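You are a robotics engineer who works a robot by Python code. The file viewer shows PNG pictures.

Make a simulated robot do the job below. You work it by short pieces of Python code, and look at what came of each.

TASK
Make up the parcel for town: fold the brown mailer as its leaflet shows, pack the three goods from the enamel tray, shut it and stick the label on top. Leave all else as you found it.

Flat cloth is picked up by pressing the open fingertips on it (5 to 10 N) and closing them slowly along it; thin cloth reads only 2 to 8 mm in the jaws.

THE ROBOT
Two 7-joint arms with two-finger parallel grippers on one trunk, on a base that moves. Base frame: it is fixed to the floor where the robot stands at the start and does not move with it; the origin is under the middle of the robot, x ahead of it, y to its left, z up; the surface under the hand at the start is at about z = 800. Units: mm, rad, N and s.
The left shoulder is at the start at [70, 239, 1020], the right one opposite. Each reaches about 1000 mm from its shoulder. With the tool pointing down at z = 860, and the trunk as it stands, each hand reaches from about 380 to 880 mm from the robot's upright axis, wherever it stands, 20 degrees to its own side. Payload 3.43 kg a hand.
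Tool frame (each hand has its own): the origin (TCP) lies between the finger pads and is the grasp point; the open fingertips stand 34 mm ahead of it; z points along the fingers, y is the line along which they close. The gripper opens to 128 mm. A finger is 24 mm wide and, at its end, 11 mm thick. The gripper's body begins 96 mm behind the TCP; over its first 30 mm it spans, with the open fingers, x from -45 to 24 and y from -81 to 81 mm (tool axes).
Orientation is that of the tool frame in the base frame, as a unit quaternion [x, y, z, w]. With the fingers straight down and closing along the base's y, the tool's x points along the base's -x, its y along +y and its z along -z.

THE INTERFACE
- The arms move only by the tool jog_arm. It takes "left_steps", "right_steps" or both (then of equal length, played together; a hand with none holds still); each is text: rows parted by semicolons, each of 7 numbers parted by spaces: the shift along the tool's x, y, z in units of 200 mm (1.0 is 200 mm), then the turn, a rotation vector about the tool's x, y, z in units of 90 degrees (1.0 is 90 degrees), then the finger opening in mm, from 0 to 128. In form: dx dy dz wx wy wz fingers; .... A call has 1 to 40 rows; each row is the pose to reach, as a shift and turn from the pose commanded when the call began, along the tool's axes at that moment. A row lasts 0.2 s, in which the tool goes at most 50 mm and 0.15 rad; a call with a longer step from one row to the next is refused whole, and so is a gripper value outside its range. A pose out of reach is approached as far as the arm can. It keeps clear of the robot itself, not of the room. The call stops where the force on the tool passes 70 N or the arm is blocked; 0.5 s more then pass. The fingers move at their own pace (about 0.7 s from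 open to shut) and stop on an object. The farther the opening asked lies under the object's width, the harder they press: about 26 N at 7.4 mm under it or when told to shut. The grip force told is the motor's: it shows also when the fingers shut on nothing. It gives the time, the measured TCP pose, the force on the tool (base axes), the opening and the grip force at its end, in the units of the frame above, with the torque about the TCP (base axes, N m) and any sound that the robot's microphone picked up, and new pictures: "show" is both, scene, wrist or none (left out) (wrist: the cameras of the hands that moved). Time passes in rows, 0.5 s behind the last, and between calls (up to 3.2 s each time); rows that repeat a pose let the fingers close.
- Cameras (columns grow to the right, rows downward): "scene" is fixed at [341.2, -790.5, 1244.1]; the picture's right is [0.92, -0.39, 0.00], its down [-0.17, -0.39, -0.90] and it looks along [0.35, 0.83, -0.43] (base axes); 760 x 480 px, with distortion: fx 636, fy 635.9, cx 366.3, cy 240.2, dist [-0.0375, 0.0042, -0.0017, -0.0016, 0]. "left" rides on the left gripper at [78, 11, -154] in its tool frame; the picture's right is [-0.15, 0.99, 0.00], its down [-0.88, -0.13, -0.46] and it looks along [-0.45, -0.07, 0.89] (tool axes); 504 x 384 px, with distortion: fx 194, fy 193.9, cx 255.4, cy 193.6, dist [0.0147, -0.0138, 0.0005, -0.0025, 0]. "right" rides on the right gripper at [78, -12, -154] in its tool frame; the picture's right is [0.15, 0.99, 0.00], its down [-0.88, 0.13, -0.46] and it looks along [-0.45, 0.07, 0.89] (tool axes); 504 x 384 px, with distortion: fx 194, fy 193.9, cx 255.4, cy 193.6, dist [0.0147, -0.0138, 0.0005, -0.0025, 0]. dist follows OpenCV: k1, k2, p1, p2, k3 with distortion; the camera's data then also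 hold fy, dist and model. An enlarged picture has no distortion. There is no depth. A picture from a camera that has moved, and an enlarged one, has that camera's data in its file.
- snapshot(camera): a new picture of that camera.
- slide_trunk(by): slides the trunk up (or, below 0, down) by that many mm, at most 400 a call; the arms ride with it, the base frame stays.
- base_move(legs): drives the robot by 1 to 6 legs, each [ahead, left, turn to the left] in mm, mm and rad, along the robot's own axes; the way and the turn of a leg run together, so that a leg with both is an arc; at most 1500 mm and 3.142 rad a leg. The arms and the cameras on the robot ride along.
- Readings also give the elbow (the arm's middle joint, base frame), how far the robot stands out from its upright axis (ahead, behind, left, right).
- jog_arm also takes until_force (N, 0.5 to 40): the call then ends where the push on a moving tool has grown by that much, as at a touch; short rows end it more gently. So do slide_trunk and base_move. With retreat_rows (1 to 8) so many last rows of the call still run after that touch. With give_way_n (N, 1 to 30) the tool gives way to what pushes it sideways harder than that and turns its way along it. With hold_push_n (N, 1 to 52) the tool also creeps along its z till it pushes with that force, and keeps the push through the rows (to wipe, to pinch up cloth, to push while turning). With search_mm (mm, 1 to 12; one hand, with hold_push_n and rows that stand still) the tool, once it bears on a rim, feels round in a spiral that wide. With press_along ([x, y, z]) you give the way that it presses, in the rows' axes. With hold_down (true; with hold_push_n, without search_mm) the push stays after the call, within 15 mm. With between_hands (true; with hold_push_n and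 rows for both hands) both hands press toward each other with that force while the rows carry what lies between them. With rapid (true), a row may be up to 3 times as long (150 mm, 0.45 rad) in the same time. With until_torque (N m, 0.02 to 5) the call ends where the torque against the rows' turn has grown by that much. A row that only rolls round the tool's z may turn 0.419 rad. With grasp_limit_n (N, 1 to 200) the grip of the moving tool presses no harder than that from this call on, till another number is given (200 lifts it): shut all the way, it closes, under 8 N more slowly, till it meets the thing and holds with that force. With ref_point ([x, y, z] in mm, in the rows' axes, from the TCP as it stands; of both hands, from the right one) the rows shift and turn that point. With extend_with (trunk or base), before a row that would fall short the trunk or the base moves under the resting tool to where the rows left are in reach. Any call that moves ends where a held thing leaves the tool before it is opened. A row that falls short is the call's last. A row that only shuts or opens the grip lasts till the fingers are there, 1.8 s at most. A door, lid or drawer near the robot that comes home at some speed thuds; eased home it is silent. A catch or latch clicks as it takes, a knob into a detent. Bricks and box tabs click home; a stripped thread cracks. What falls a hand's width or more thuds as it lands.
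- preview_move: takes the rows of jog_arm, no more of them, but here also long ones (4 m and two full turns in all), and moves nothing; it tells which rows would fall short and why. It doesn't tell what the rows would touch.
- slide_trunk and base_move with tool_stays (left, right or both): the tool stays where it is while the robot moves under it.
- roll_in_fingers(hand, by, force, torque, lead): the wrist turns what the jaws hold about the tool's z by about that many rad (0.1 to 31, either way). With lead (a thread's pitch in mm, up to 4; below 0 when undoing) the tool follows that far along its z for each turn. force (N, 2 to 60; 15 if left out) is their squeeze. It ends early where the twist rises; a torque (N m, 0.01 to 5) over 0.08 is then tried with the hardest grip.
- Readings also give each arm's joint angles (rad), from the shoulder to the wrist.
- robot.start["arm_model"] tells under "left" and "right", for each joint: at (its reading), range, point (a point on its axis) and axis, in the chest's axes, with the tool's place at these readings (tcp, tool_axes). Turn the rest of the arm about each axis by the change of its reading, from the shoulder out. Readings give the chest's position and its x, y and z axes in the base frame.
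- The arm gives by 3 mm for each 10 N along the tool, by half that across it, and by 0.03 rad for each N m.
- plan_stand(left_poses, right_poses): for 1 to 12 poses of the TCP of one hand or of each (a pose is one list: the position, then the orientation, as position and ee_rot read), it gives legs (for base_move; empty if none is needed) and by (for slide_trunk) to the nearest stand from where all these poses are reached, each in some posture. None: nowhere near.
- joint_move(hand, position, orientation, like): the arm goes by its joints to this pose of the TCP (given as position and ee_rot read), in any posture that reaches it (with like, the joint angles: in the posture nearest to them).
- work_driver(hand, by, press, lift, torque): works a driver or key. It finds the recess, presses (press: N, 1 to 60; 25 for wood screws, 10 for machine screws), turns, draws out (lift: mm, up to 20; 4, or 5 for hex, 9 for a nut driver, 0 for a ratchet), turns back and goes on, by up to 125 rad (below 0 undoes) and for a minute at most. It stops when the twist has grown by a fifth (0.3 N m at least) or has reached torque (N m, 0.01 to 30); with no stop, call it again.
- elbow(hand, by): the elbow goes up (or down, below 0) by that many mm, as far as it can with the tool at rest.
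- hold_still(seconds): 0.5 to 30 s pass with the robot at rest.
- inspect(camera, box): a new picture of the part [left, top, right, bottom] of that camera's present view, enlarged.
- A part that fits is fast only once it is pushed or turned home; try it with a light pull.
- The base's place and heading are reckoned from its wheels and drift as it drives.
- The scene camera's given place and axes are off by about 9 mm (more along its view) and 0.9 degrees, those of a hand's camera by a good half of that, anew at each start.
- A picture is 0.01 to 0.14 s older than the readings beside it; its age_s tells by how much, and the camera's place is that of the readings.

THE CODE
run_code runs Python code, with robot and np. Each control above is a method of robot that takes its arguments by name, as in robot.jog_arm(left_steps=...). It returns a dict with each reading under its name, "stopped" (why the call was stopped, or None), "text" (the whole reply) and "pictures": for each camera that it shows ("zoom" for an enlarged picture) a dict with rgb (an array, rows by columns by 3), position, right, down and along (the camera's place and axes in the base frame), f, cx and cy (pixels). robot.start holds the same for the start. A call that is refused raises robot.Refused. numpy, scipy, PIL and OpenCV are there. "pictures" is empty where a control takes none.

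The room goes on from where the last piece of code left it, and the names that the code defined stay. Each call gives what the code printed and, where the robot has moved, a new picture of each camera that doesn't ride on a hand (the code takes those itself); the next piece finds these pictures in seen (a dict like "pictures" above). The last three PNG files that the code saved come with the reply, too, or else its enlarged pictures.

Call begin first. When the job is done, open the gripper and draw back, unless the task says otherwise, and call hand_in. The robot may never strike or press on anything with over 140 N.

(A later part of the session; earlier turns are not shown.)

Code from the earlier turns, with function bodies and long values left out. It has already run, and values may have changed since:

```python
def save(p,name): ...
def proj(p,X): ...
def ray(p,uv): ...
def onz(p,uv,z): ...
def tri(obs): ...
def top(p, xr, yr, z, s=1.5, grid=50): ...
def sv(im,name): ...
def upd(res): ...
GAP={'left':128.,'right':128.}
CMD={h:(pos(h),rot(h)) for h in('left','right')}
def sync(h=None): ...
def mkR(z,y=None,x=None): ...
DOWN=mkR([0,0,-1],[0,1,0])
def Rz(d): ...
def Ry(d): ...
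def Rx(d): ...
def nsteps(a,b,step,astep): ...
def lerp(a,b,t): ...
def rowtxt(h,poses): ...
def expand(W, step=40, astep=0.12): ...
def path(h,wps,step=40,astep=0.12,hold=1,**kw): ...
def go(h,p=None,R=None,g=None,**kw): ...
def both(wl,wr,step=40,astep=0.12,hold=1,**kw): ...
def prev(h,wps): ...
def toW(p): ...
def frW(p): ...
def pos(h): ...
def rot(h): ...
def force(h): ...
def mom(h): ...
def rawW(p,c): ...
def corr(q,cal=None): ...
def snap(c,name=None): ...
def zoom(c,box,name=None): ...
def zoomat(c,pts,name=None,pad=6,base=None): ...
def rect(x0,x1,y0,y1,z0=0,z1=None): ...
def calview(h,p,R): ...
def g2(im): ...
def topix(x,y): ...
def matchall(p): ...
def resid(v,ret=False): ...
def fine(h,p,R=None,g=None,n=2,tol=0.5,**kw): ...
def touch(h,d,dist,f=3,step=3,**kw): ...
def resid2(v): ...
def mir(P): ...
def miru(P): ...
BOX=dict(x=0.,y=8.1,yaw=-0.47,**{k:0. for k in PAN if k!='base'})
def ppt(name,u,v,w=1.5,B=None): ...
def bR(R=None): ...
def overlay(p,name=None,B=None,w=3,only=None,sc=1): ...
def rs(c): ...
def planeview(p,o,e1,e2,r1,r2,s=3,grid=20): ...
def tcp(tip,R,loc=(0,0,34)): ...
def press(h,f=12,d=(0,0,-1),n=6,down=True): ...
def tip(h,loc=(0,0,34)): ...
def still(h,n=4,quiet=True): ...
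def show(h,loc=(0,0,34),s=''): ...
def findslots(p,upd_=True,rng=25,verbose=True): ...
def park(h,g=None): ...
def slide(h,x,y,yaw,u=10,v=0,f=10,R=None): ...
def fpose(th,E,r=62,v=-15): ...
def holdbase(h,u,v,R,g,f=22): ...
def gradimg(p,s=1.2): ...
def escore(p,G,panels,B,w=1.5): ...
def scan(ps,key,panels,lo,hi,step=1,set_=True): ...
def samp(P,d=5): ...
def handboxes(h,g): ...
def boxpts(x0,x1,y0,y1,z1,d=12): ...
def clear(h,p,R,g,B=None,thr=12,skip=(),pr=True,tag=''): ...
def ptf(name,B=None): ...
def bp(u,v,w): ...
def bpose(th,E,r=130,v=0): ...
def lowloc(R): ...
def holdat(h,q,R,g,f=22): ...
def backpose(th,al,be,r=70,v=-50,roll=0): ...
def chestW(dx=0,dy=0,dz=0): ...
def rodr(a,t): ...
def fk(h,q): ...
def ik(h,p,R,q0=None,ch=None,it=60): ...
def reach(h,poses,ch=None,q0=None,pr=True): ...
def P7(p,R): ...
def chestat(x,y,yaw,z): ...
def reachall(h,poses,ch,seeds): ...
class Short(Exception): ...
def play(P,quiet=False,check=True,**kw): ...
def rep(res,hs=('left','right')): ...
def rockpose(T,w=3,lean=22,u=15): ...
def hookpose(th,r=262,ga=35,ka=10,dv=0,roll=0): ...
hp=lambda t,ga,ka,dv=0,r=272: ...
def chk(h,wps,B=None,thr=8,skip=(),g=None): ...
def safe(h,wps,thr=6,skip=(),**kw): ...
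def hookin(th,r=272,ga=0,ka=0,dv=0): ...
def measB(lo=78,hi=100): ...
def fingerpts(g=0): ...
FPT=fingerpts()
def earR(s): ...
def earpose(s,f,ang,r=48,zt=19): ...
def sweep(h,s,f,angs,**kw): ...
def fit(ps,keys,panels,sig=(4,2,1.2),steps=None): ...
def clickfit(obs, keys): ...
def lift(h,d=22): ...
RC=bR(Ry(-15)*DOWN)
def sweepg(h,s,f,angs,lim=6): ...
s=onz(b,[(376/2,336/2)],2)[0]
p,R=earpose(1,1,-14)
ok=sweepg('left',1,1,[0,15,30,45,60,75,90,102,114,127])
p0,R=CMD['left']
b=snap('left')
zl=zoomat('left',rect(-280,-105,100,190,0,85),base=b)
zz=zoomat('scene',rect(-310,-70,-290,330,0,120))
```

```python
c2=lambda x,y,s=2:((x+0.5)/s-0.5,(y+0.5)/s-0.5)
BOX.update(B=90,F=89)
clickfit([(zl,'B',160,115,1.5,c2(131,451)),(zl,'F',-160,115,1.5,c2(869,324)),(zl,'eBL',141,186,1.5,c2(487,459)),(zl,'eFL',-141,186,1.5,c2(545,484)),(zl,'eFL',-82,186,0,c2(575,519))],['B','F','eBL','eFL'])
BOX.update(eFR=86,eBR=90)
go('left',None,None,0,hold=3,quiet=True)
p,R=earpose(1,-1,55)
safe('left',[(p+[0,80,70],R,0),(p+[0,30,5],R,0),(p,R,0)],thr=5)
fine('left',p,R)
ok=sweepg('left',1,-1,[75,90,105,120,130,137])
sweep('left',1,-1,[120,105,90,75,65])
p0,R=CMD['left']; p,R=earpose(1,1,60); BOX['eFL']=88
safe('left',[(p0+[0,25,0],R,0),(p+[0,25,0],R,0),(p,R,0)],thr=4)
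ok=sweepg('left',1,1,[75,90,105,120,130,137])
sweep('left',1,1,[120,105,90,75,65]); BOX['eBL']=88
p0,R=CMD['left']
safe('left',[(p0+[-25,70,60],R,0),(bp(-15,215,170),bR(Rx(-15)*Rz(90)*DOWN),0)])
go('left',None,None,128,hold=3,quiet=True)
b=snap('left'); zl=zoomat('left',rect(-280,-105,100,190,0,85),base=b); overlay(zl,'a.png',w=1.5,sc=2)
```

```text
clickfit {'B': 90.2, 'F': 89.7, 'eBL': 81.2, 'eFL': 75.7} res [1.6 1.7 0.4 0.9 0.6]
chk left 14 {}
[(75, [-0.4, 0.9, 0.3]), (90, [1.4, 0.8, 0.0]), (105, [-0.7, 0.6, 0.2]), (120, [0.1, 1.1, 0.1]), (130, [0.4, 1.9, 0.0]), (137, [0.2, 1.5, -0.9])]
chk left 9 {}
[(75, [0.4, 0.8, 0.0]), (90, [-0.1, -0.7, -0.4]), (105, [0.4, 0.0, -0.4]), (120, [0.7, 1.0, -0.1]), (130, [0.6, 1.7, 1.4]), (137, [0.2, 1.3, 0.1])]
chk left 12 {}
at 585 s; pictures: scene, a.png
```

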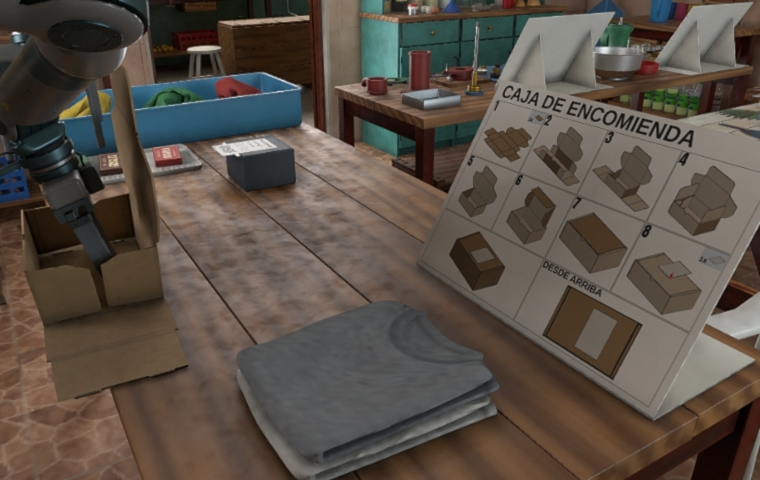

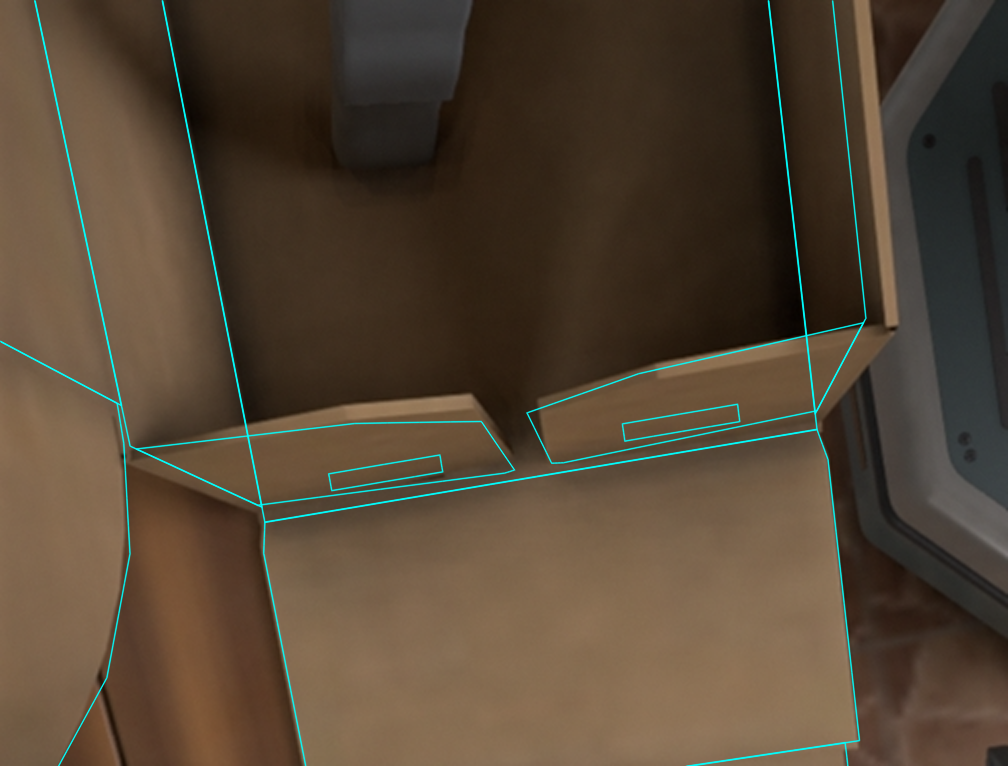

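```python
BOX.update(eFL=90,eBL=92,F=86,B=89)
def holdR(s): return bR(Rz(45*s)*Ry(-25)*DOWN)   # s=+1: working on the left side, right hand holds
RH=holdR(1); qH=bp(22,-50,3)
clear('right',tcp(qH,RH,lowloc(RH)),RH,50,thr=15)
lift('right')
safe('right',[(tcp(bp(20,-40,25),RC),RC,50),(tcp(bp(22,-50,25),RH,lowloc(RH)),RH,50)],thr=4,step=10,astep=0.08)
holdat('right',qH,RH,50,32)
def sidehook(s,phi,r=60,ub=-60):
    # shut fingers from the front under the side wall's front edge
    R=bR(Ry(-45)*DOWN); Rb=Rz(BOX['yaw']); a=np.radians(phi)
    rr=np.array([0,s*np.cos(a),np.sin(a)]); n=np.array([0,s*np.sin(a),-np.cos(a)])
    L=Rb.inv().apply(R.apply(FPT-[0,0,34])); L=L[L[:,0]+ub>-80]
    q=np.array([ub,119*s,1.5])+rr*r+n*(1.5-(L@n).min())
    return tcp(bp(*q),R),R
for phi in(-8,0,30,60,88):
    clear('left',*sidehook(1,phi),0,{**BOX,'sL':max(phi,0)},thr=10,tag=(phi,np.round(sidehook(1,phi)[0])))
p,R=sidehook(1,-8)
reach('left',[(p+[-45,0,60],R),(p+[-45,0,0],R)]+[sidehook(1,a) for a in(-8,30,60,88)])
```

```text
{'tip+/base': 0.6, 'tip-/base': 0.6, 'tip-/B': 11.9, 'fing-/eBR': 8.1, 'body/lid': 9.8, 'body/wR': 11.9, 'tip+/table': 3.0, 'tip-/table': 3.0}
chk right 11 {}
R p=[-179.7  -26.6   38.1] F=[-2.7 -3.  32.9] M=[-0.01  0.01 -0.05] gap=50.2 gf=0.0 
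(-8, array([-270.,  203.,  -21.])) {'tip+/sL': 7.6, 'tip-/sL': 7.6, 'fing+/sL': 5.8, 'fing-/sL': 5.8}
(0, array([-270.,  209.,  -12.])) {'tip+/sL': 0.3, 'tip-/sL': 0.3, 'fing+/sL': 1.3, 'fing-/sL': 1.3, 'fing+/tL': 7.4}
(30, array([-269.,  220.,   22.])) {'tip+/sL': 4.6, 'tip-/sL': 0.7, 'fing+/sL': 3.6, 'fing-/sL': 1.1, 'tip+/tL': 8.1, 'tip-/tL': 8.2, 'fing+/tL': 7.2, 'fing-/tL': 7.2, 'fing+/iL': 10.0}
(60, array([-270.,  205.,   63.])) {'tip-/sL': 1.2, 'fing-/sL': 3.4, 'tip-/tL': 2.1, 'fing-/tL': 5.0, 'tip-/iL': 5.9, 'fing-/iL': 5.5}
(88, array([-272.,  165.,   85.])) {'tip-/F': 7.3, 'fing-/F': 8.3, 'tip-/eFL': 7.3, 'tip-/sL': 0.4, 'tip-/tL': 0.2, 'fing-/tL': 8.4, 'tip-/iL': 0.2, 'fing-/iL': 5.4}
err 19.8 q [ 0.37  0.89 -1.51  2.49 -0.36 -1.57  1.48] minmargin 0.02 j 4 elbow [-497.  551.  214.]
err 0.0 q [ 0.13  0.85 -1.29  2.35 -0.43 -1.37  1.4 ] minmargin 0.16 j 4 elbow [-558.  540.  185.]
err 0.0 q [ 0.13  0.82 -1.14  2.3  -0.32 -1.31  1.3 ] minmargin 0.22 j 4 elbow [-552.  530.  175.]
err 0.0 q [ 0.09  0.86 -1.03  2.42 -0.24 -1.36  1.22] minmargin 0.1 j 4 elbow [-561.  544.  188.]
err 18.5 q [ 0.06  0.78 -0.92  2.49 -0.19 -1.49  1.08] minmargin 0.02 j 4 elbow [-566.  520.  164.]
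err 48.2 q [-0.05  0.52 -0.74  2.49 -0.23 -1.61  0.8 ] minmargin 0.02 j 4 elbow [-601.  433.  103.]
at 595 s; pictures: scene
```

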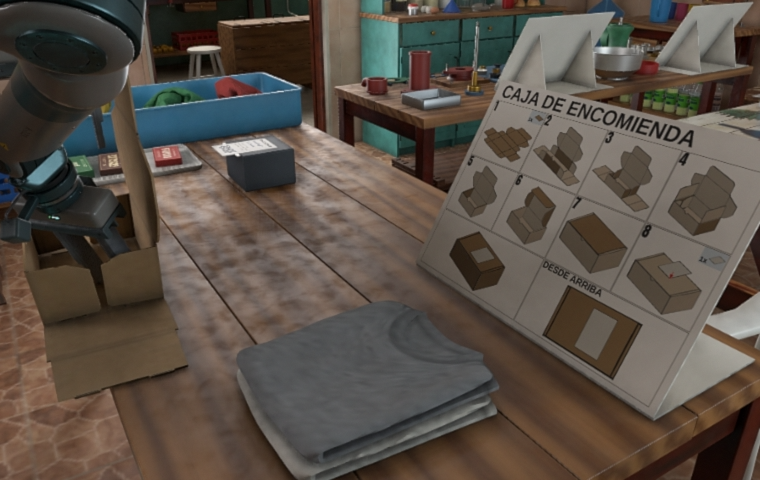

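```python
def sidehook(s,phi,r=60,ub=-62,lean=33):
    ga=np.clip(8+phi*0.4,8,35)
    R=bR(Rx(-s*ga)*Ry(-lean)*DOWN); Rb=Rz(BOX['yaw']); a=np.radians(phi)
    rr=np.array([0,s*np.cos(a),np.sin(a)]); n=np.array([0,s*np.sin(a),-np.cos(a)])
    FD=np.array([(x,y,z) for x,y,z in FPT]); L=Rb.inv().apply(R.apply(FD-[0,0,34])); L=L[L[:,0]+ub>-79]
    q=np.array([ub,119*s,1.5])+rr*r+n*(1.5-(L@n).min())
    return tcp(bp(*q),R),R
for phi in(-8,0,30,60,88):
    clear('left',*sidehook(1,phi),0,{**BOX,'sL':max(phi,0)},thr=6,tag=(phi,np.round(sidehook(1,phi)[0])))
p,R=sidehook(1,-8)
reach('left',[(p+[-45,0,70],R),(p+[-40,0,0],R)]+[sidehook(1,a) for a in(-8,30,60,88)])
Rn=bR(Ry(-15)*DOWN)
def nudgeF(ang,v=85,z=62):
    q=ppt('F',-76-z,v,0,{**BOX,'F':ang}); return tcp(q,Rn,(-12,0,34)),Rn
sync('left')
p,R=nudgeF(72)
go('left',None,None,0,hold=3,quiet=True)
safe('left',[(bp(-60,215,170),bR(DOWN),0),(p+[0,20,90],R,0),(p,R,0)])
fine('left',*nudgeF(80))
path('left',[nudgeF(a) for a in(85,88,90,91)],step=2,hold=2,until_force=5)
path('left',[nudgeF(a) for a in(80,70)],step=8,quiet=True)
zz=zoomat('scene',rect(-310,-70,-150,170,0,100)); scan(zz,'F',['F','eFL'],82,95,0.5); overlay(zz,'a.png',w=1.5,sc=1.5)
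```

```text
(-8, array([-266.,  206.,  -26.])) {'fing+/sL': 3.0, 'fing-/sL': 1.8}
(0, array([-266.,  213.,  -20.])) {'tip-/sL': 6.0, 'fing+/sL': -0.3, 'fing-/sL': -1.6, 'fing+/tL': 4.2}
(30, array([-265.,  233.,   20.])) {'fing-/sL': 0.6, 'fing-/tL': 1.4, 'fing-/iL': 3.8}
(60, array([-266.,  209.,   69.])) {'tip-/sL': 3.9, 'tip-/tL': 4.8, 'tip-/iL': 5.1, 'fing-/iL': -0.2}
(88, array([-268.,  182.,   84.])) {'tip-/sL': 0.3}
err 41.7 q [ 0.64  0.99 -1.61  2.49  0.03 -1.41  1.63] minmargin 0.02 j 4 elbow [-451.  578.  275.]
err 0.0 q [ 0.39  0.95 -1.43  2.36 -0.06 -1.25  1.53] minmargin 0.15 j 4 elbow [-497.  567.  233.]
err 0.0 q [ 0.39  0.92 -1.31  2.3   0.05 -1.22  1.43] minmargin 0.22 j 4 elbow [-490.  560.  227.]
err 0.0 q [ 0.35  1.11 -1.19  2.36  0.19 -0.92  1.48] minmargin 0.16 j 4 elbow [-521.  609.  287.]
err 0.0 q [ 0.32  1.17 -1.09  2.42  0.3  -0.76  1.53] minmargin 0.09 j 4 elbow [-530.  620.  306.]
err 0.0 q [ 0.3   1.11 -1.04  2.45  0.33 -0.81  1.53] minmargin 0.06 j 4 elbow [-527.  609.  286.]
chk left 28 {}
Traceback (most recent call last):
  File "code65", line 19, in <module>
    safe('left',[(bp(-60,215,170),bR(DOWN),0),(p+[0,20,90],R,0),(p,R,0)])
    ~~~~^^^^^^^^^^^^^^^^^^^^^^^^^^^^^^^^^^^^^^^^^^^^^^^^^^^^^^^^^^^^^^^^^
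  File "code50", line 12, in safe
    return path(h,wps,**kw)
  File "code5", line 71, in path
    return play(P,**kw)
  File "code40", line 9, in play
    if 'every row is in reach' not in t: raise Short(t)
                                         ^^^^^^^^^^^^^^
Short: left hand would fall short: row 17, 18, 19, 20, 21, 22 (row 17: joint 4 at its end (1 is at the shoulder); short by 29.0 mm and 0.07 rad; another posture of the arm reaches the last pose; with extend_with the robot looks for a place from which the rows are in reach)
at 597 s; pictures: scene
```

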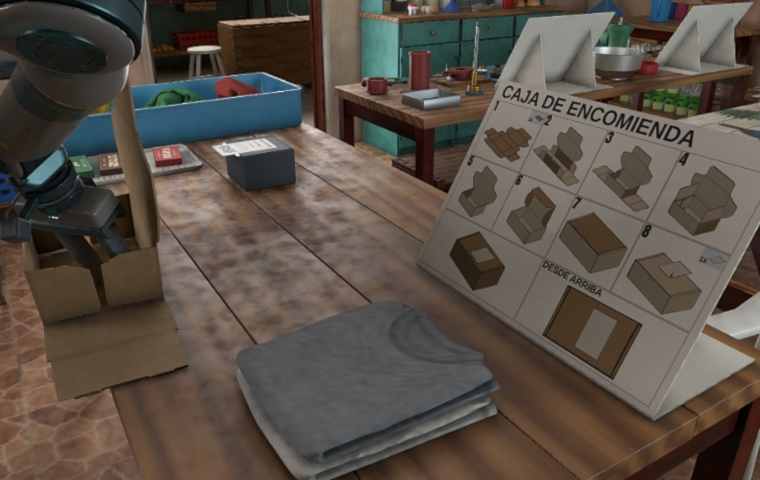

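```python
lift('right')
p=pos('right'); d=rot('right').apply([0,0,1])
safe('right',[(p+[-10,0,40],None,None),(p+[-25,-10,120],None,None)],thr=4)
res=upd(robot.base_move(legs=[[-90,0,0]])); sync(); rep(res)
safe('right',[(bp(-25,-200,170),bR(Rx(15)*Rz(-90)*DOWN),128)])
safe('left',[(bp(-25,215,170),bR(Rx(-15)*Rz(90)*DOWN),128)],hold=3)
zl=zoomat('left',rect(-290,-105,90,240,0,85)); zr=zoomat('right',rect(-300,-115,-180,-30,0,85))
overlay(zl,'a.png',w=1.5,sc=2); overlay(zr,'b.png',w=1.5,sc=2)
```

```text
chk right 8 {}
L p=[-285.   243.7  169.1] F=[0.2 1.2 0.4] M=[ 0.02 -0.    0.  ] gap=0.2 gf=20.3 R p=[-294.2  -37.3  165.3] F=[-0.2  0.5  0.3] M=[ 0.01 -0.02  0.02] gap=50.3 gf=0.1 
chk right 25 {}
chk left 4 {}
at 609 s; pictures: scene, a.png, b.png
```

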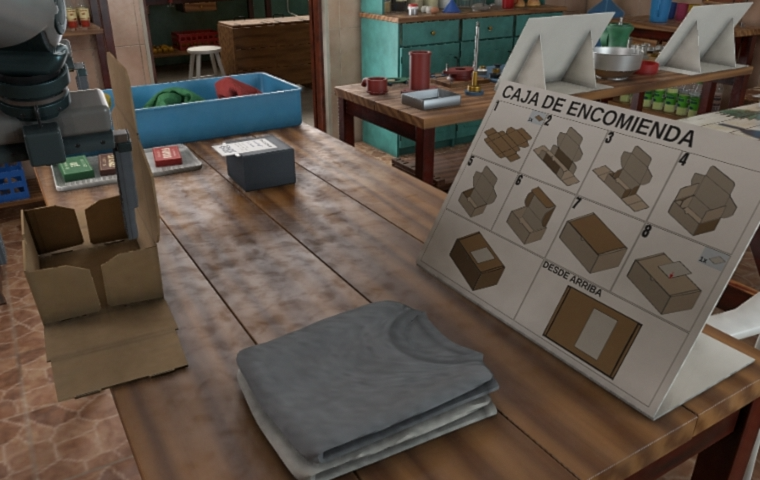

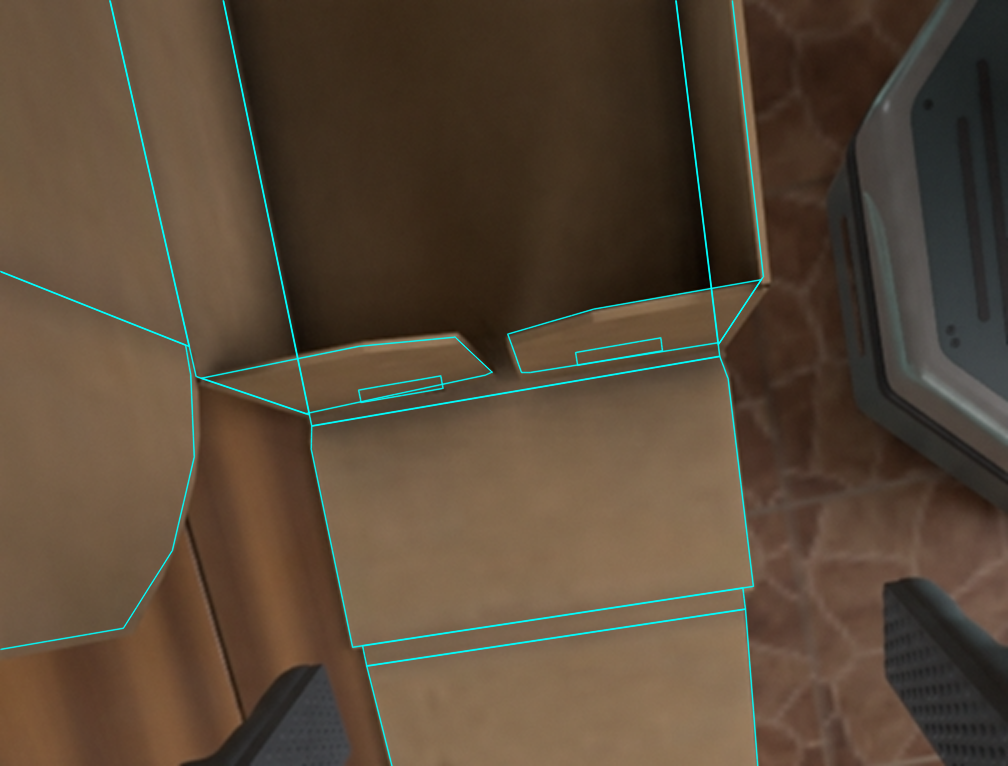

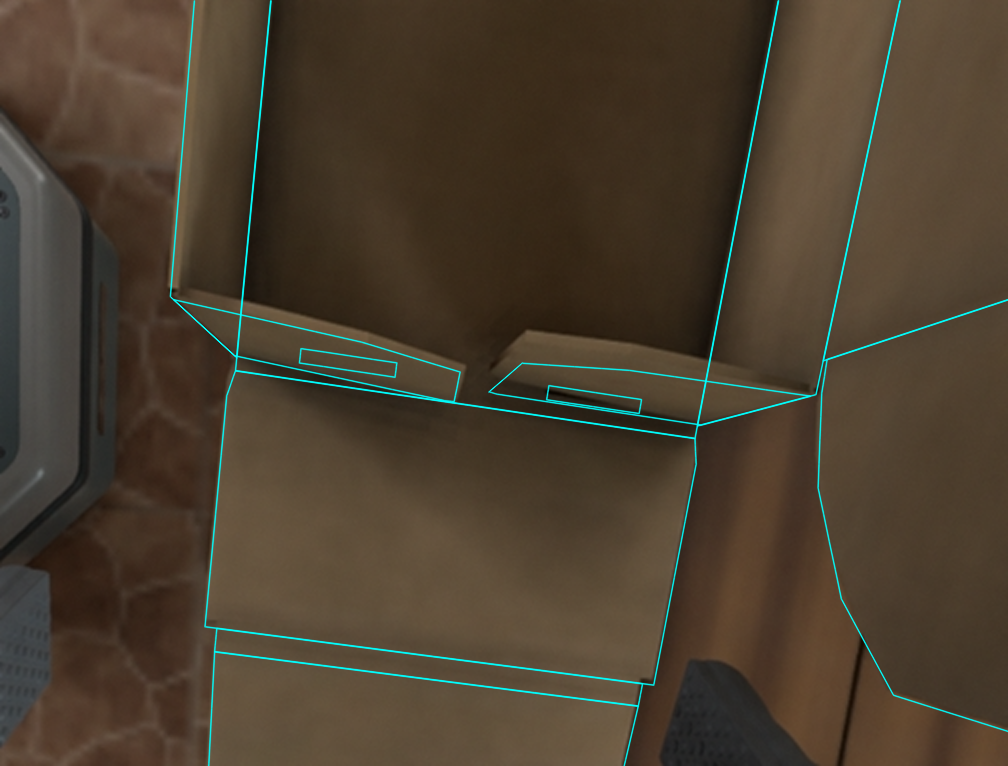

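```python
BOX.update(y=26.5,eBR=95,B=89.5)
RH=holdR(1); qH=bp(22,-50,3); pH=tcp(qH,RH,lowloc(RH))
safe('right',[(bp(-40,-120,185),bR(Ry(-15)*DOWN),50),(pH+[-25,-10,130],RH,50),(pH+[-8,0,45],RH,50),(pH+[0,0,20],RH,50)],thr=4)
holdat('right',qH,RH,50,32)
p,R=nudgeF(72)
go('left',None,None,0,hold=3,quiet=True)
safe('left',[(bp(-60,215,170),bR(DOWN),0),(p+[0,20,90],R,0),(p,R,0)])
fine('left',*nudgeF(80))
path('left',[nudgeF(a) for a in(85,88,90,91)],step=2,hold=2,until_force=5)
path('left',[nudgeF(a) for a in(80,70)],step=8,quiet=True)
zz=zoomat('scene',rect(-310,-70,-150,170,0,100)); scan(zz,'F',['F','eFL'],82,95,0.5); overlay(zz,'a.png',w=1.5,sc=1.5)
Rn2=bR(Rx(-25)*Ry(-25)*DOWN)
def nudgeB(ang,v=85,r=150):
    q=ppt('lid',76+r,v,3,{**BOX,'B':ang,'lid':0}); L=Rn2.apply(FPT[:4]-[0,0,34]); n=Rz(BOX['yaw']).apply([1,0,0])
    return tcp(q-n*(L@n).max(),Rn2),Rn2
p0,R0=CMD['left']; p,R=nudgeB(98)
safe('left',[(p0+[0,20,90],R0,0),(p+[-30,20,10],R,0),(p,R,0)])
fine('left',*nudgeB(93))
path('left',[nudgeB(a) for a in(90,88.5,87.5)],step=2,hold=2,until_force=5)
path('left',[nudgeB(a) for a in(92,100)],step=8,quiet=True)
zz=zoomat('scene',rect(-310,-70,-170,200,0,310)); scan(zz,'B',['wR','tuck','eBR'],82,95,0.5); overlay(zz,'b.png',w=1.5,sc=1.5)
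```

```text
chk right 33 {}
R p=[-180.1  -26.9   37.8] F=[-3.  -4.  33.2] M=[-0.03  0.07 -0.04] gap=49.8 gf=0.1 
chk left 28 {}
L p=[-288.8  116.    91.9] F=[-0.9 -0.1 -0.1] M=[ 0.02 -0.01  0.01] gap=0.1 gf=20.1 
F = 94.0 score 0.395 median 0.304
chk left 13 {}
L p=[-137.5  120.3  181.8] F=[ 0.9  0.1 -0.2] M=[ 0.01 -0.    0.  ] gap=0.1 gf=20.5 
B = 89.0 score 0.578 median 0.355
at 641 s; pictures: scene, a.png, b.png
```

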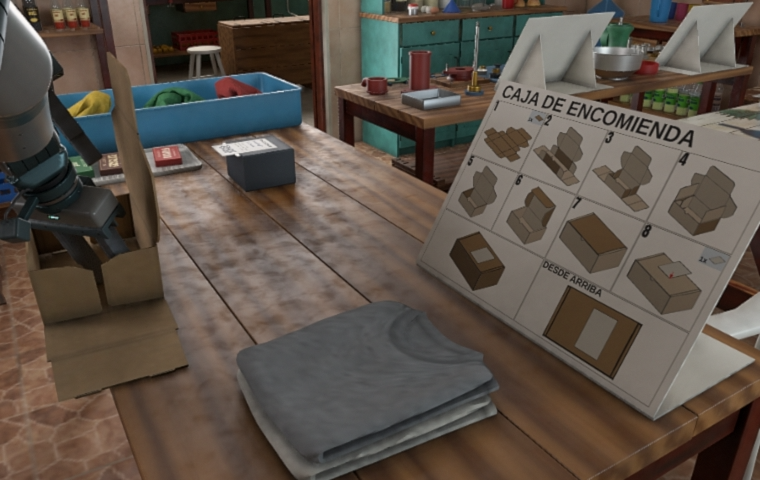

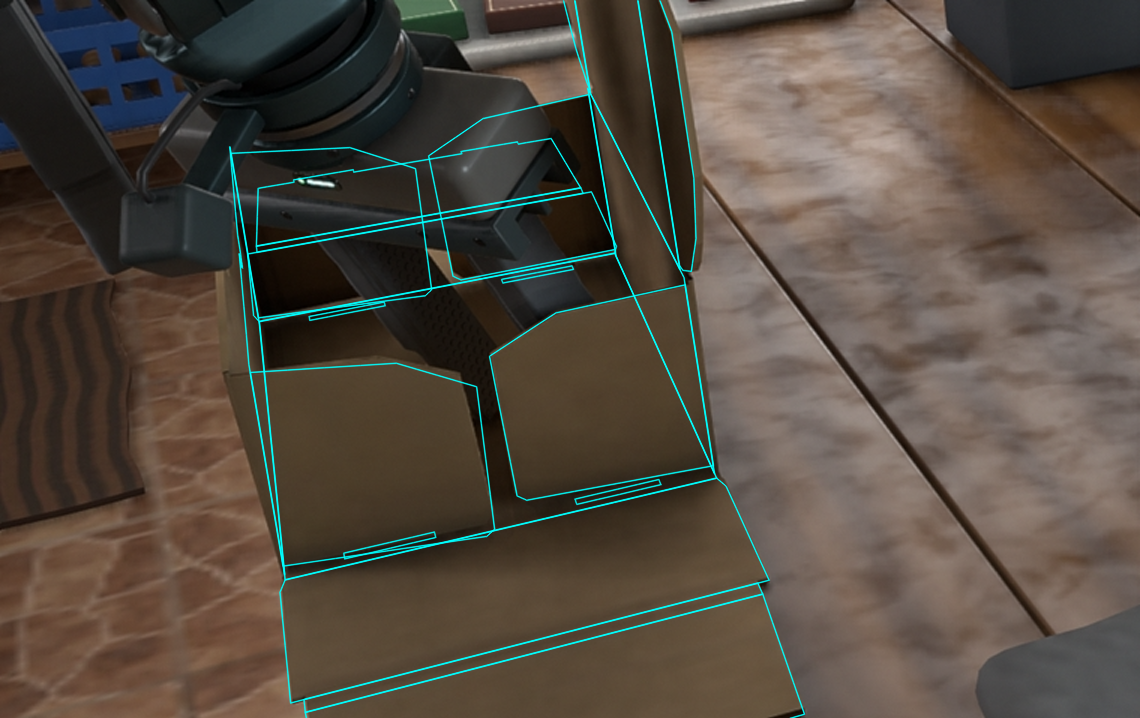

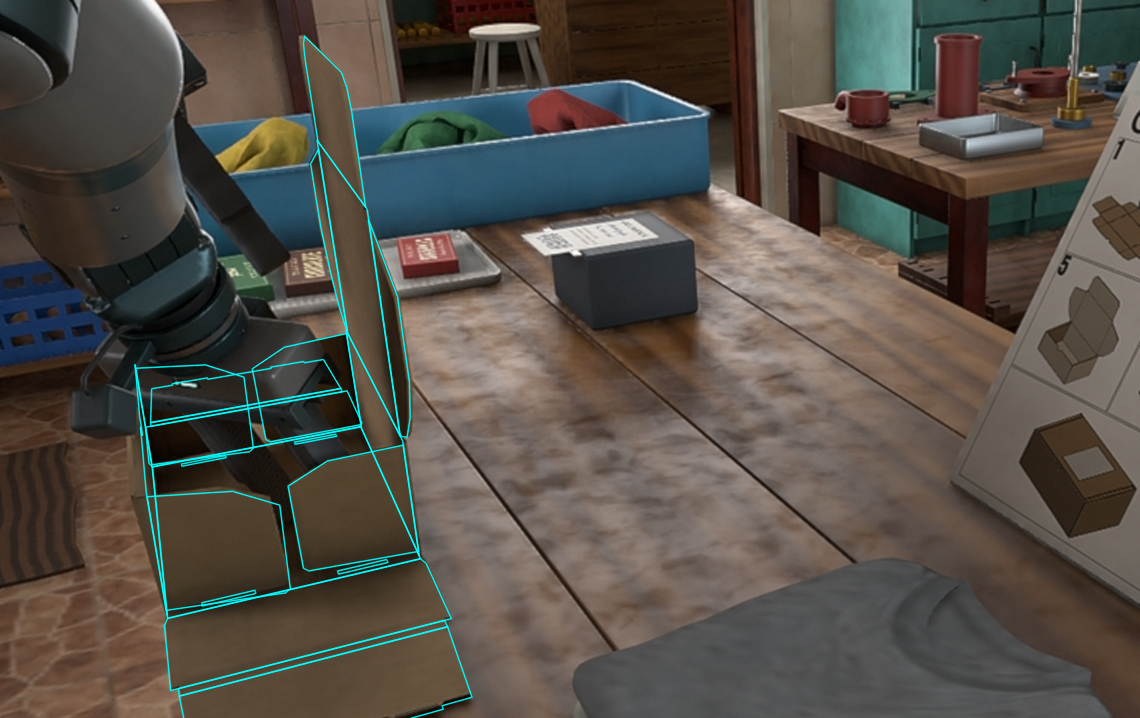

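```python
BOX.update(F=89.5,B=89)
p0,R0=CMD['left']; p,R=sidehook(1,-10)
safe('left',[(p0+[-70,60,0],R0,0),(p+[-50,0,130],R,0),(p+[-42,0,0],R,0)])
fine('left',p+[-20,0,0],R)
go('left',p,R,step=6,until_force=5)
def guarded(h,poses,lim=7,step=6,g=None,**kw):
    out=[]
    for i,w in enumerate(poses):
        r=path(h,[w],step=step,astep=0.06,hold=1,quiet=True,until_force=lim,**kw); out.append(np.round(force(h),1).tolist())
        extra=[l for l in r['text'].split('\n') if 'sound' in l or 'click' in l or 'hear' in l]
        if extra: print(i,extra)
        if r['stopped']: print('STOP at',i,r['stopped'][:100]); print(out); return False
    print(out); return True
ok=guarded('left',[sidehook(1,a) for a in(-3,5,15,30,45,60,72,82,88)])
BOX['sL']=88
zz=zoomat('scene',rect(-310,-70,0,300,0,200)); overlay(zz,'a.png',w=1.5,sc=1.5)
overlay(snap('left'),'b.png',w=1.5,sc=2); overlay(snap('right'),'c.png',w=1.5,sc=2)
```

```text
chk left 18 {}
L p=[-266.9  204.1  -29.1] F=[-0.2 -0.5  0.2] M=[-0.03 -0.01 -0.02] gap=0.1 gf=20.4 
[[-0.2, 0.0, -0.5], [-1.3, -0.7, -1.6], [-2.8, -1.7, -1.3], [-2.2, -2.5, -3.0], [-1.0, -0.2, -2.0], [0.0, 0.3, -1.1], [1.8, 1.9, -1.3], [0.7, 1.7, -1.5], [-0.3, 1.2, -0.8]]
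at 657 s; pictures: scene, a.png, b.png, c.png
```

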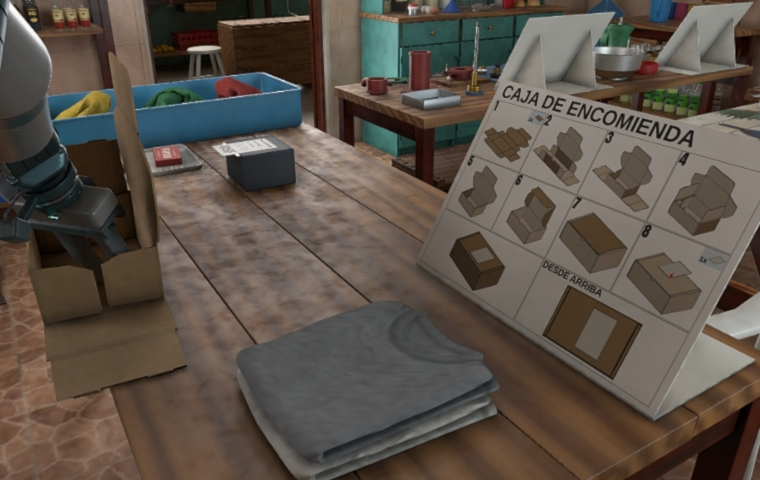

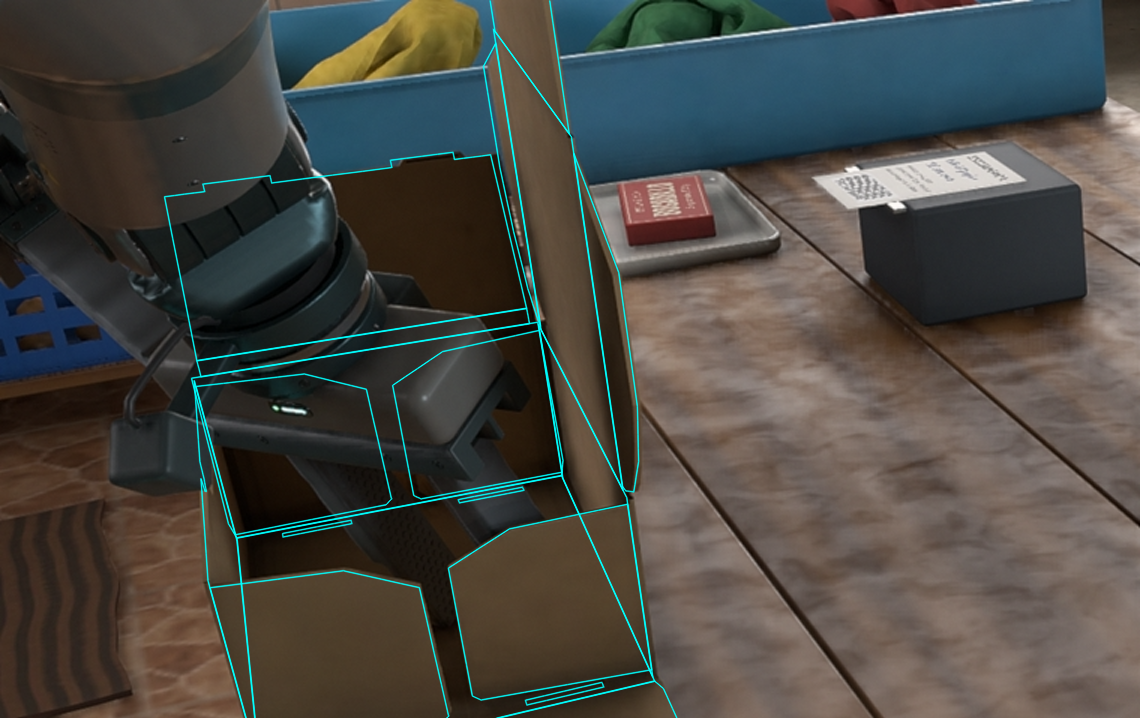

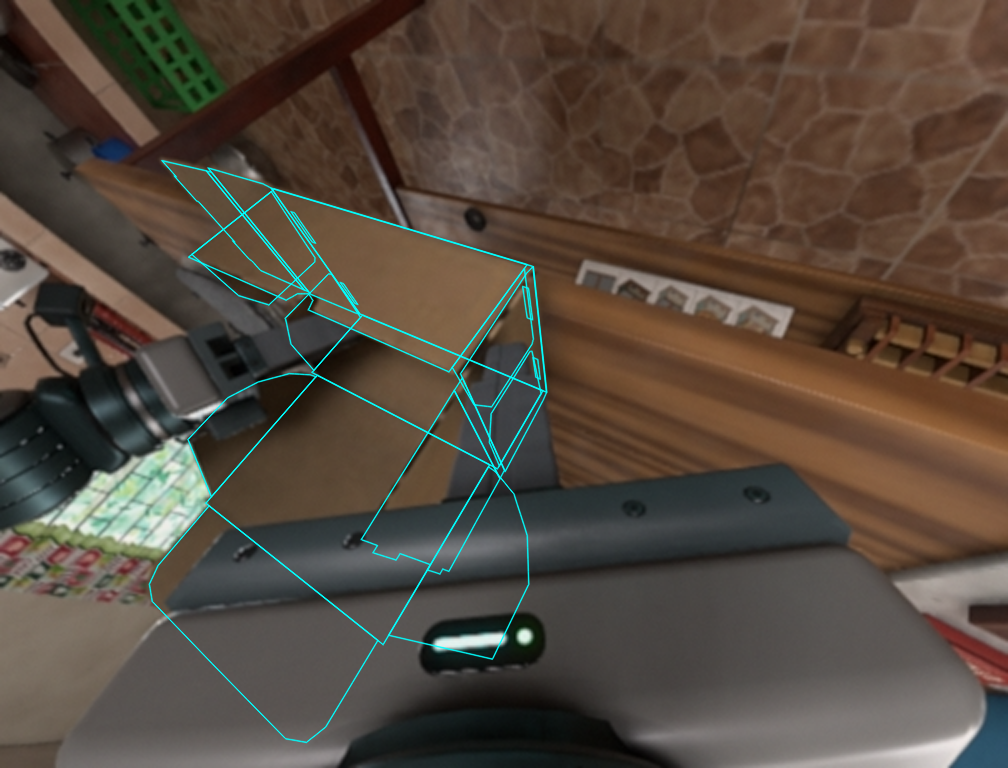

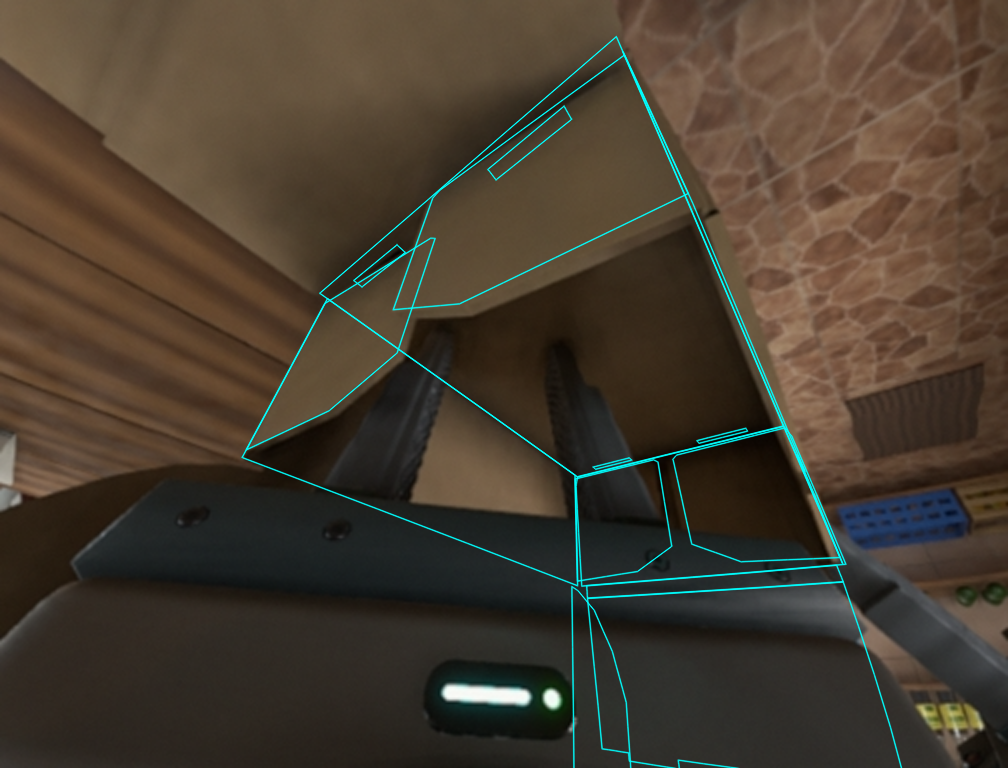

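```python
path('left',[sidehook(1,a) for a in(78,66,55,44)],step=10,quiet=True)
p0,R0=CMD['left']
go('left',p0+[-50,20,-5],R0,step=15,quiet=True)
zz=zoomat('scene',rect(-310,-70,0,330,0,200)); overlay(snap('left'),'b.png',{**BOX,'sL':55},w=1.5,sc=2)
scan([zz,snap('left')],'sL',['sL','iL'],40,75); overlay(zz,'a.png',w=1.5,sc=1.5)
RH2=holdR(-1); qH2=bp(22,50,3); pH2=tcp(qH2,RH2,lowloc(RH2))
for d in([0,0,0],[-8,0,45],[-25,0,130]): clear('left',pH2+d,RH2,50,thr=15)
```

```text
sL = 53.0 score 0.703 median 0.608
 {'tip+/base': 0.2, 'tip-/base': 0.2, 'tip+/B': 11.9, 'fing+/eBL': 6.4, 'body/lid': 9.6, 'body/wL': 11.9, 'tip+/table': 3.0, 'tip-/table': 3.0}
 {}
 {}
at 661 s; pictures: scene, b.png, a.png
```

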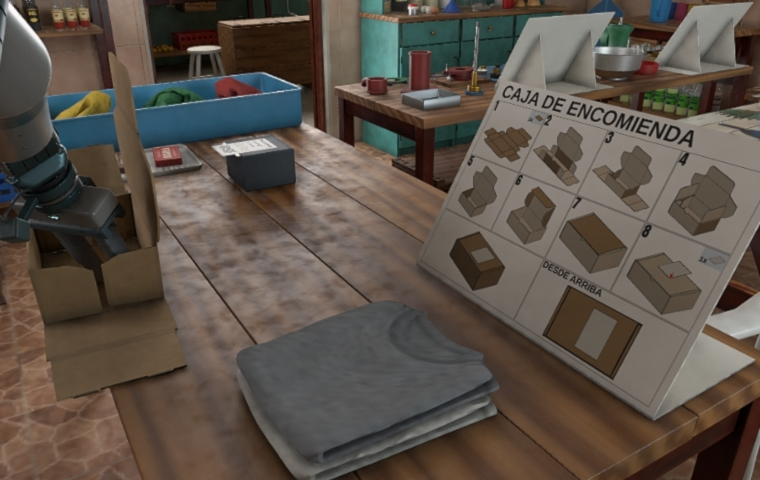

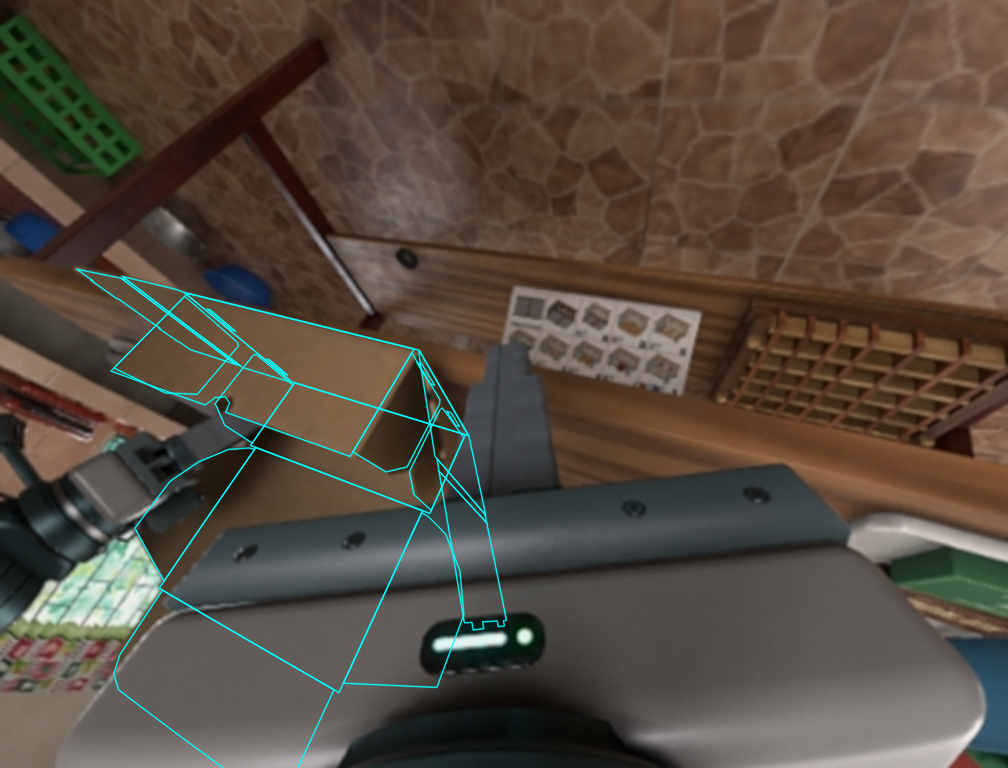

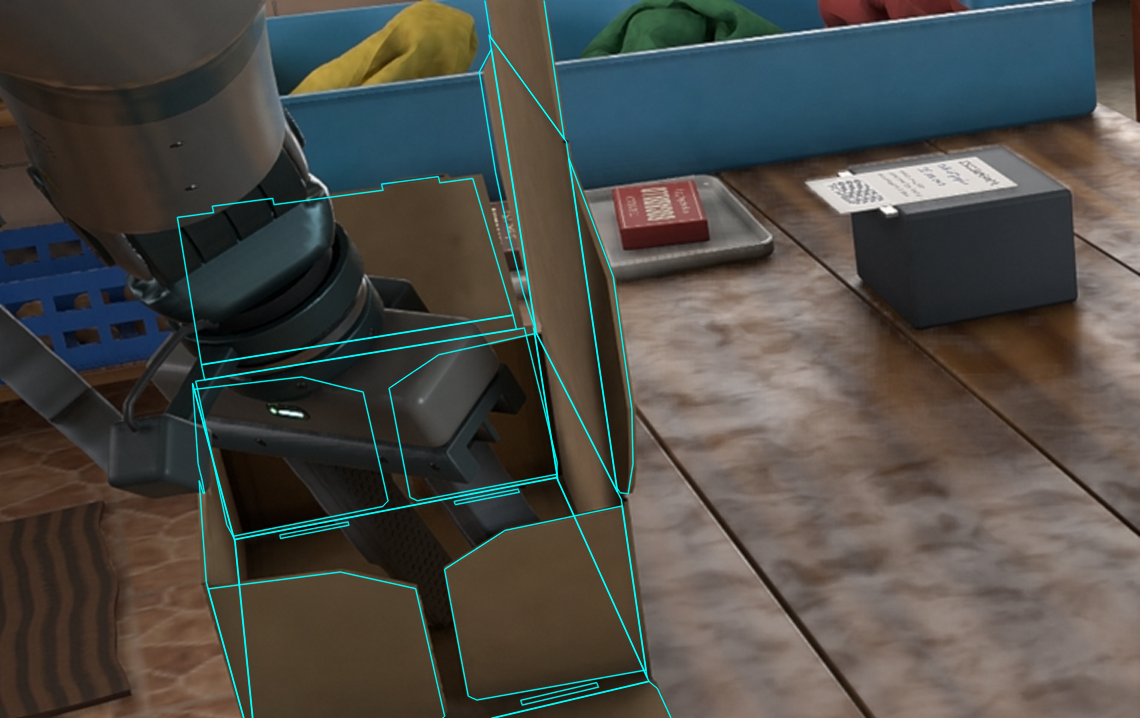

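```python
zoom('left',[245,135,360,205],'c.png')
BOX['sL']=58
lift('right'); p=pos('right')
safe('right',[(p+[-10,0,40],None,None),(p+[-25,-10,120],None,None),(bp(-100,-260,180),bR(Rx(10)*Ry(-20)*DOWN),0)],thr=4)
sync('left'); p0=pos('left')
safe('left',[(p0+[-15,0,130],None,None),(pH2+[-40,10,150],RH2,50),(pH2+[-25,5,120],RH2,50),(pH2+[-8,0,45],RH2,50),(pH2+[0,-2,20],RH2,50)],thr=4)
holdat('left',qH2+[0,-2,0],RH2,50,32)
p,R=sidehook(-1,-10)
safe('right',[(p+[-45,0,130],R,0),(p+[-42,0,0],R,0)])
fine('right',p+[-20,0,0],R)
go('right',p,R,step=6,until_force=5)
ok=guarded('right',[sidehook(-1,a) for a in(-3,5,15,30,45,60,72,82,88)])
BOX['sR']=88
overlay(snap('right'),'b.png',w=1.5,sc=2)
if ok:
    path('right',[sidehook(-1,a) for a in(78,66,55,46)],step=10,quiet=True)
    p0,R0=CMD['right']; go('right',p0+[-50,-20,-5],R0,step=15,quiet=True)
    BOX['sR']=58
    zz=zoomat('scene',rect(-310,-70,-250,200,0,200)); scan([zz,snap('right')],'sR',['sR','iR'],40,75); overlay(zz,'a.png',w=1.5,sc=1.5)
```

```text
chk right 19 {}
chk left 25 {}
Traceback (most recent call last):
  File "code70", line 7, in <module>
    safe('left',[(p0+[-15,0,130],None,None),(pH2+[-40,10,150],RH2,50),(pH2+[-25,5,120],RH2,50),(pH2+[-8,0,45],RH2,50),(pH2+[0,-2,20],RH2,50)],thr=4)
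    ~~~~^^^^^^^^^^^^^^^^^^^^^^^^^^^^^^^^^^^^^^^^^^^^^^^^^^^^^^^^^^^^^^^^^^^^^^^^^^^^^^^^^^^^^^^^^^^^^^^^^^^^^^^^^^^^^^^^^^^^^^^^^^^^^^^^^^^^^^^^^^^^
  File "code50", line 12, in safe
    return path(h,wps,**kw)
  File "code5", line 71, in path
    return play(P,**kw)
  File "code40", line 9, in play
    if 'every row is in reach' not in t: raise Short(t)
                                         ^^^^^^^^^^^^^^
Short: left hand would fall short: row 4 (row 4: joint 4 at its end (1 is at the shoulder); short by 12.0 mm and 0.0 rad; another posture of the arm reaches the last pose; with extend_with the robot looks for a place from which the rows are in reach)
at 666 s; pictures: scene, c.png
```

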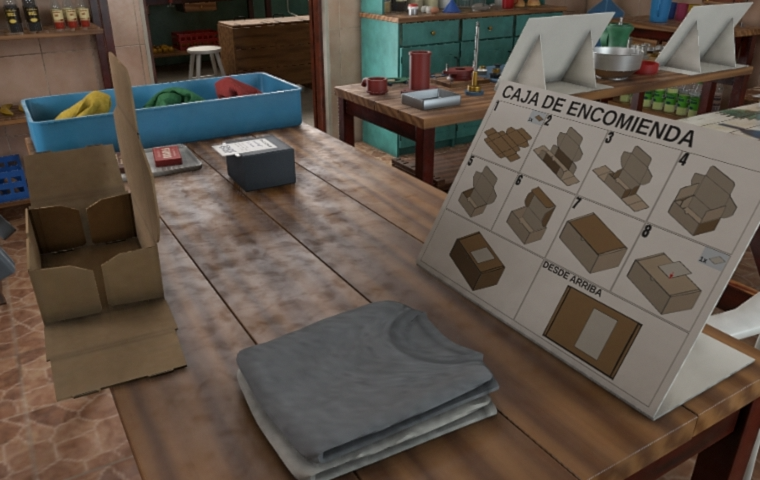

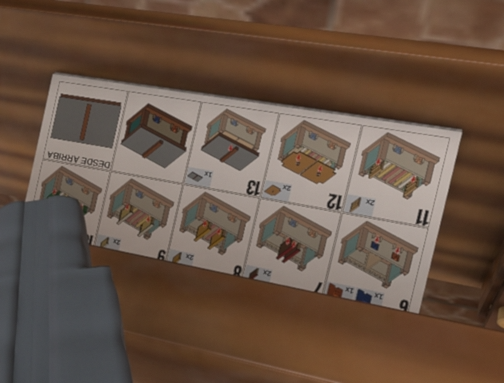

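```python
p0=pos('left')
safe('left',[(p0+[0,0,60],bR(Rx(-20)*Ry(-15)*DOWN),None),(p0+[15,-30,160],bR(Rx(-15)*Ry(-10)*DOWN),None),(pH2+[-40,10,150],RH2,50),(pH2+[-25,5,120],RH2,50),(pH2+[-8,0,45],RH2,50),(pH2+[0,-2,20],RH2,50)],thr=4)
holdat('left',qH2+[0,-2,0],RH2,50,32)
p,R=sidehook(-1,-10)
safe('right',[(p+[-42,0,110],R,0),(p+[-42,0,0],R,0)])
fine('right',p+[-20,0,0],R)
go('right',p,R,step=6,until_force=5)
ok=guarded('right',[sidehook(-1,a) for a in(-3,5,15,30,45,60,72,82,88)])
BOX['sR']=88
overlay(snap('right'),'b.png',w=1.5,sc=2)
if ok:
    path('right',[sidehook(-1,a) for a in(78,66,55,46)],step=10,quiet=True)
    p0,R0=CMD['right']; go('right',p0+[-50,-20,-5],R0,step=15,quiet=True)
    BOX['sR']=58
    zz=zoomat('scene',rect(-310,-70,-250,200,0,200)); scan([zz,snap('right')],'sR',['sR','iR'],40,75); overlay(zz,'a.png',w=1.5,sc=1.5)
```

```text
chk left 27 {}
L p=[-171.    74.8   38. ] F=[-3.4  3.6 31.8] M=[ 0.09  0.01 -0.02] gap=50.2 gf=0.1 
chk right 13 {}
Traceback (most recent call last):
  File "code71", line 6, in <module>
    safe('right',[(p+[-42,0,110],R,0),(p+[-42,0,0],R,0)])
    ~~~~^^^^^^^^^^^^^^^^^^^^^^^^^^^^^^^^^^^^^^^^^^^^^^^^^
  File "code50", line 12, in safe
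    return path(h,wps,**kw)
  File "code5", line 71, in path
    return play(P,**kw)
  File "code40", line 9, in play
    if 'every row is in reach' not in t: raise Short(t)
                                         ^^^^^^^^^^^^^^
Short: right hand would fall short: row 5, 6, 7, 8 (row 5: joint 5 at its end (1 is at the shoulder); short by 32.0 mm and 0.0 rad; another posture of the arm reaches the last pose; with extend_with the robot looks for a place from which the rows are in reach)
at 677 s; pictures: scene
```

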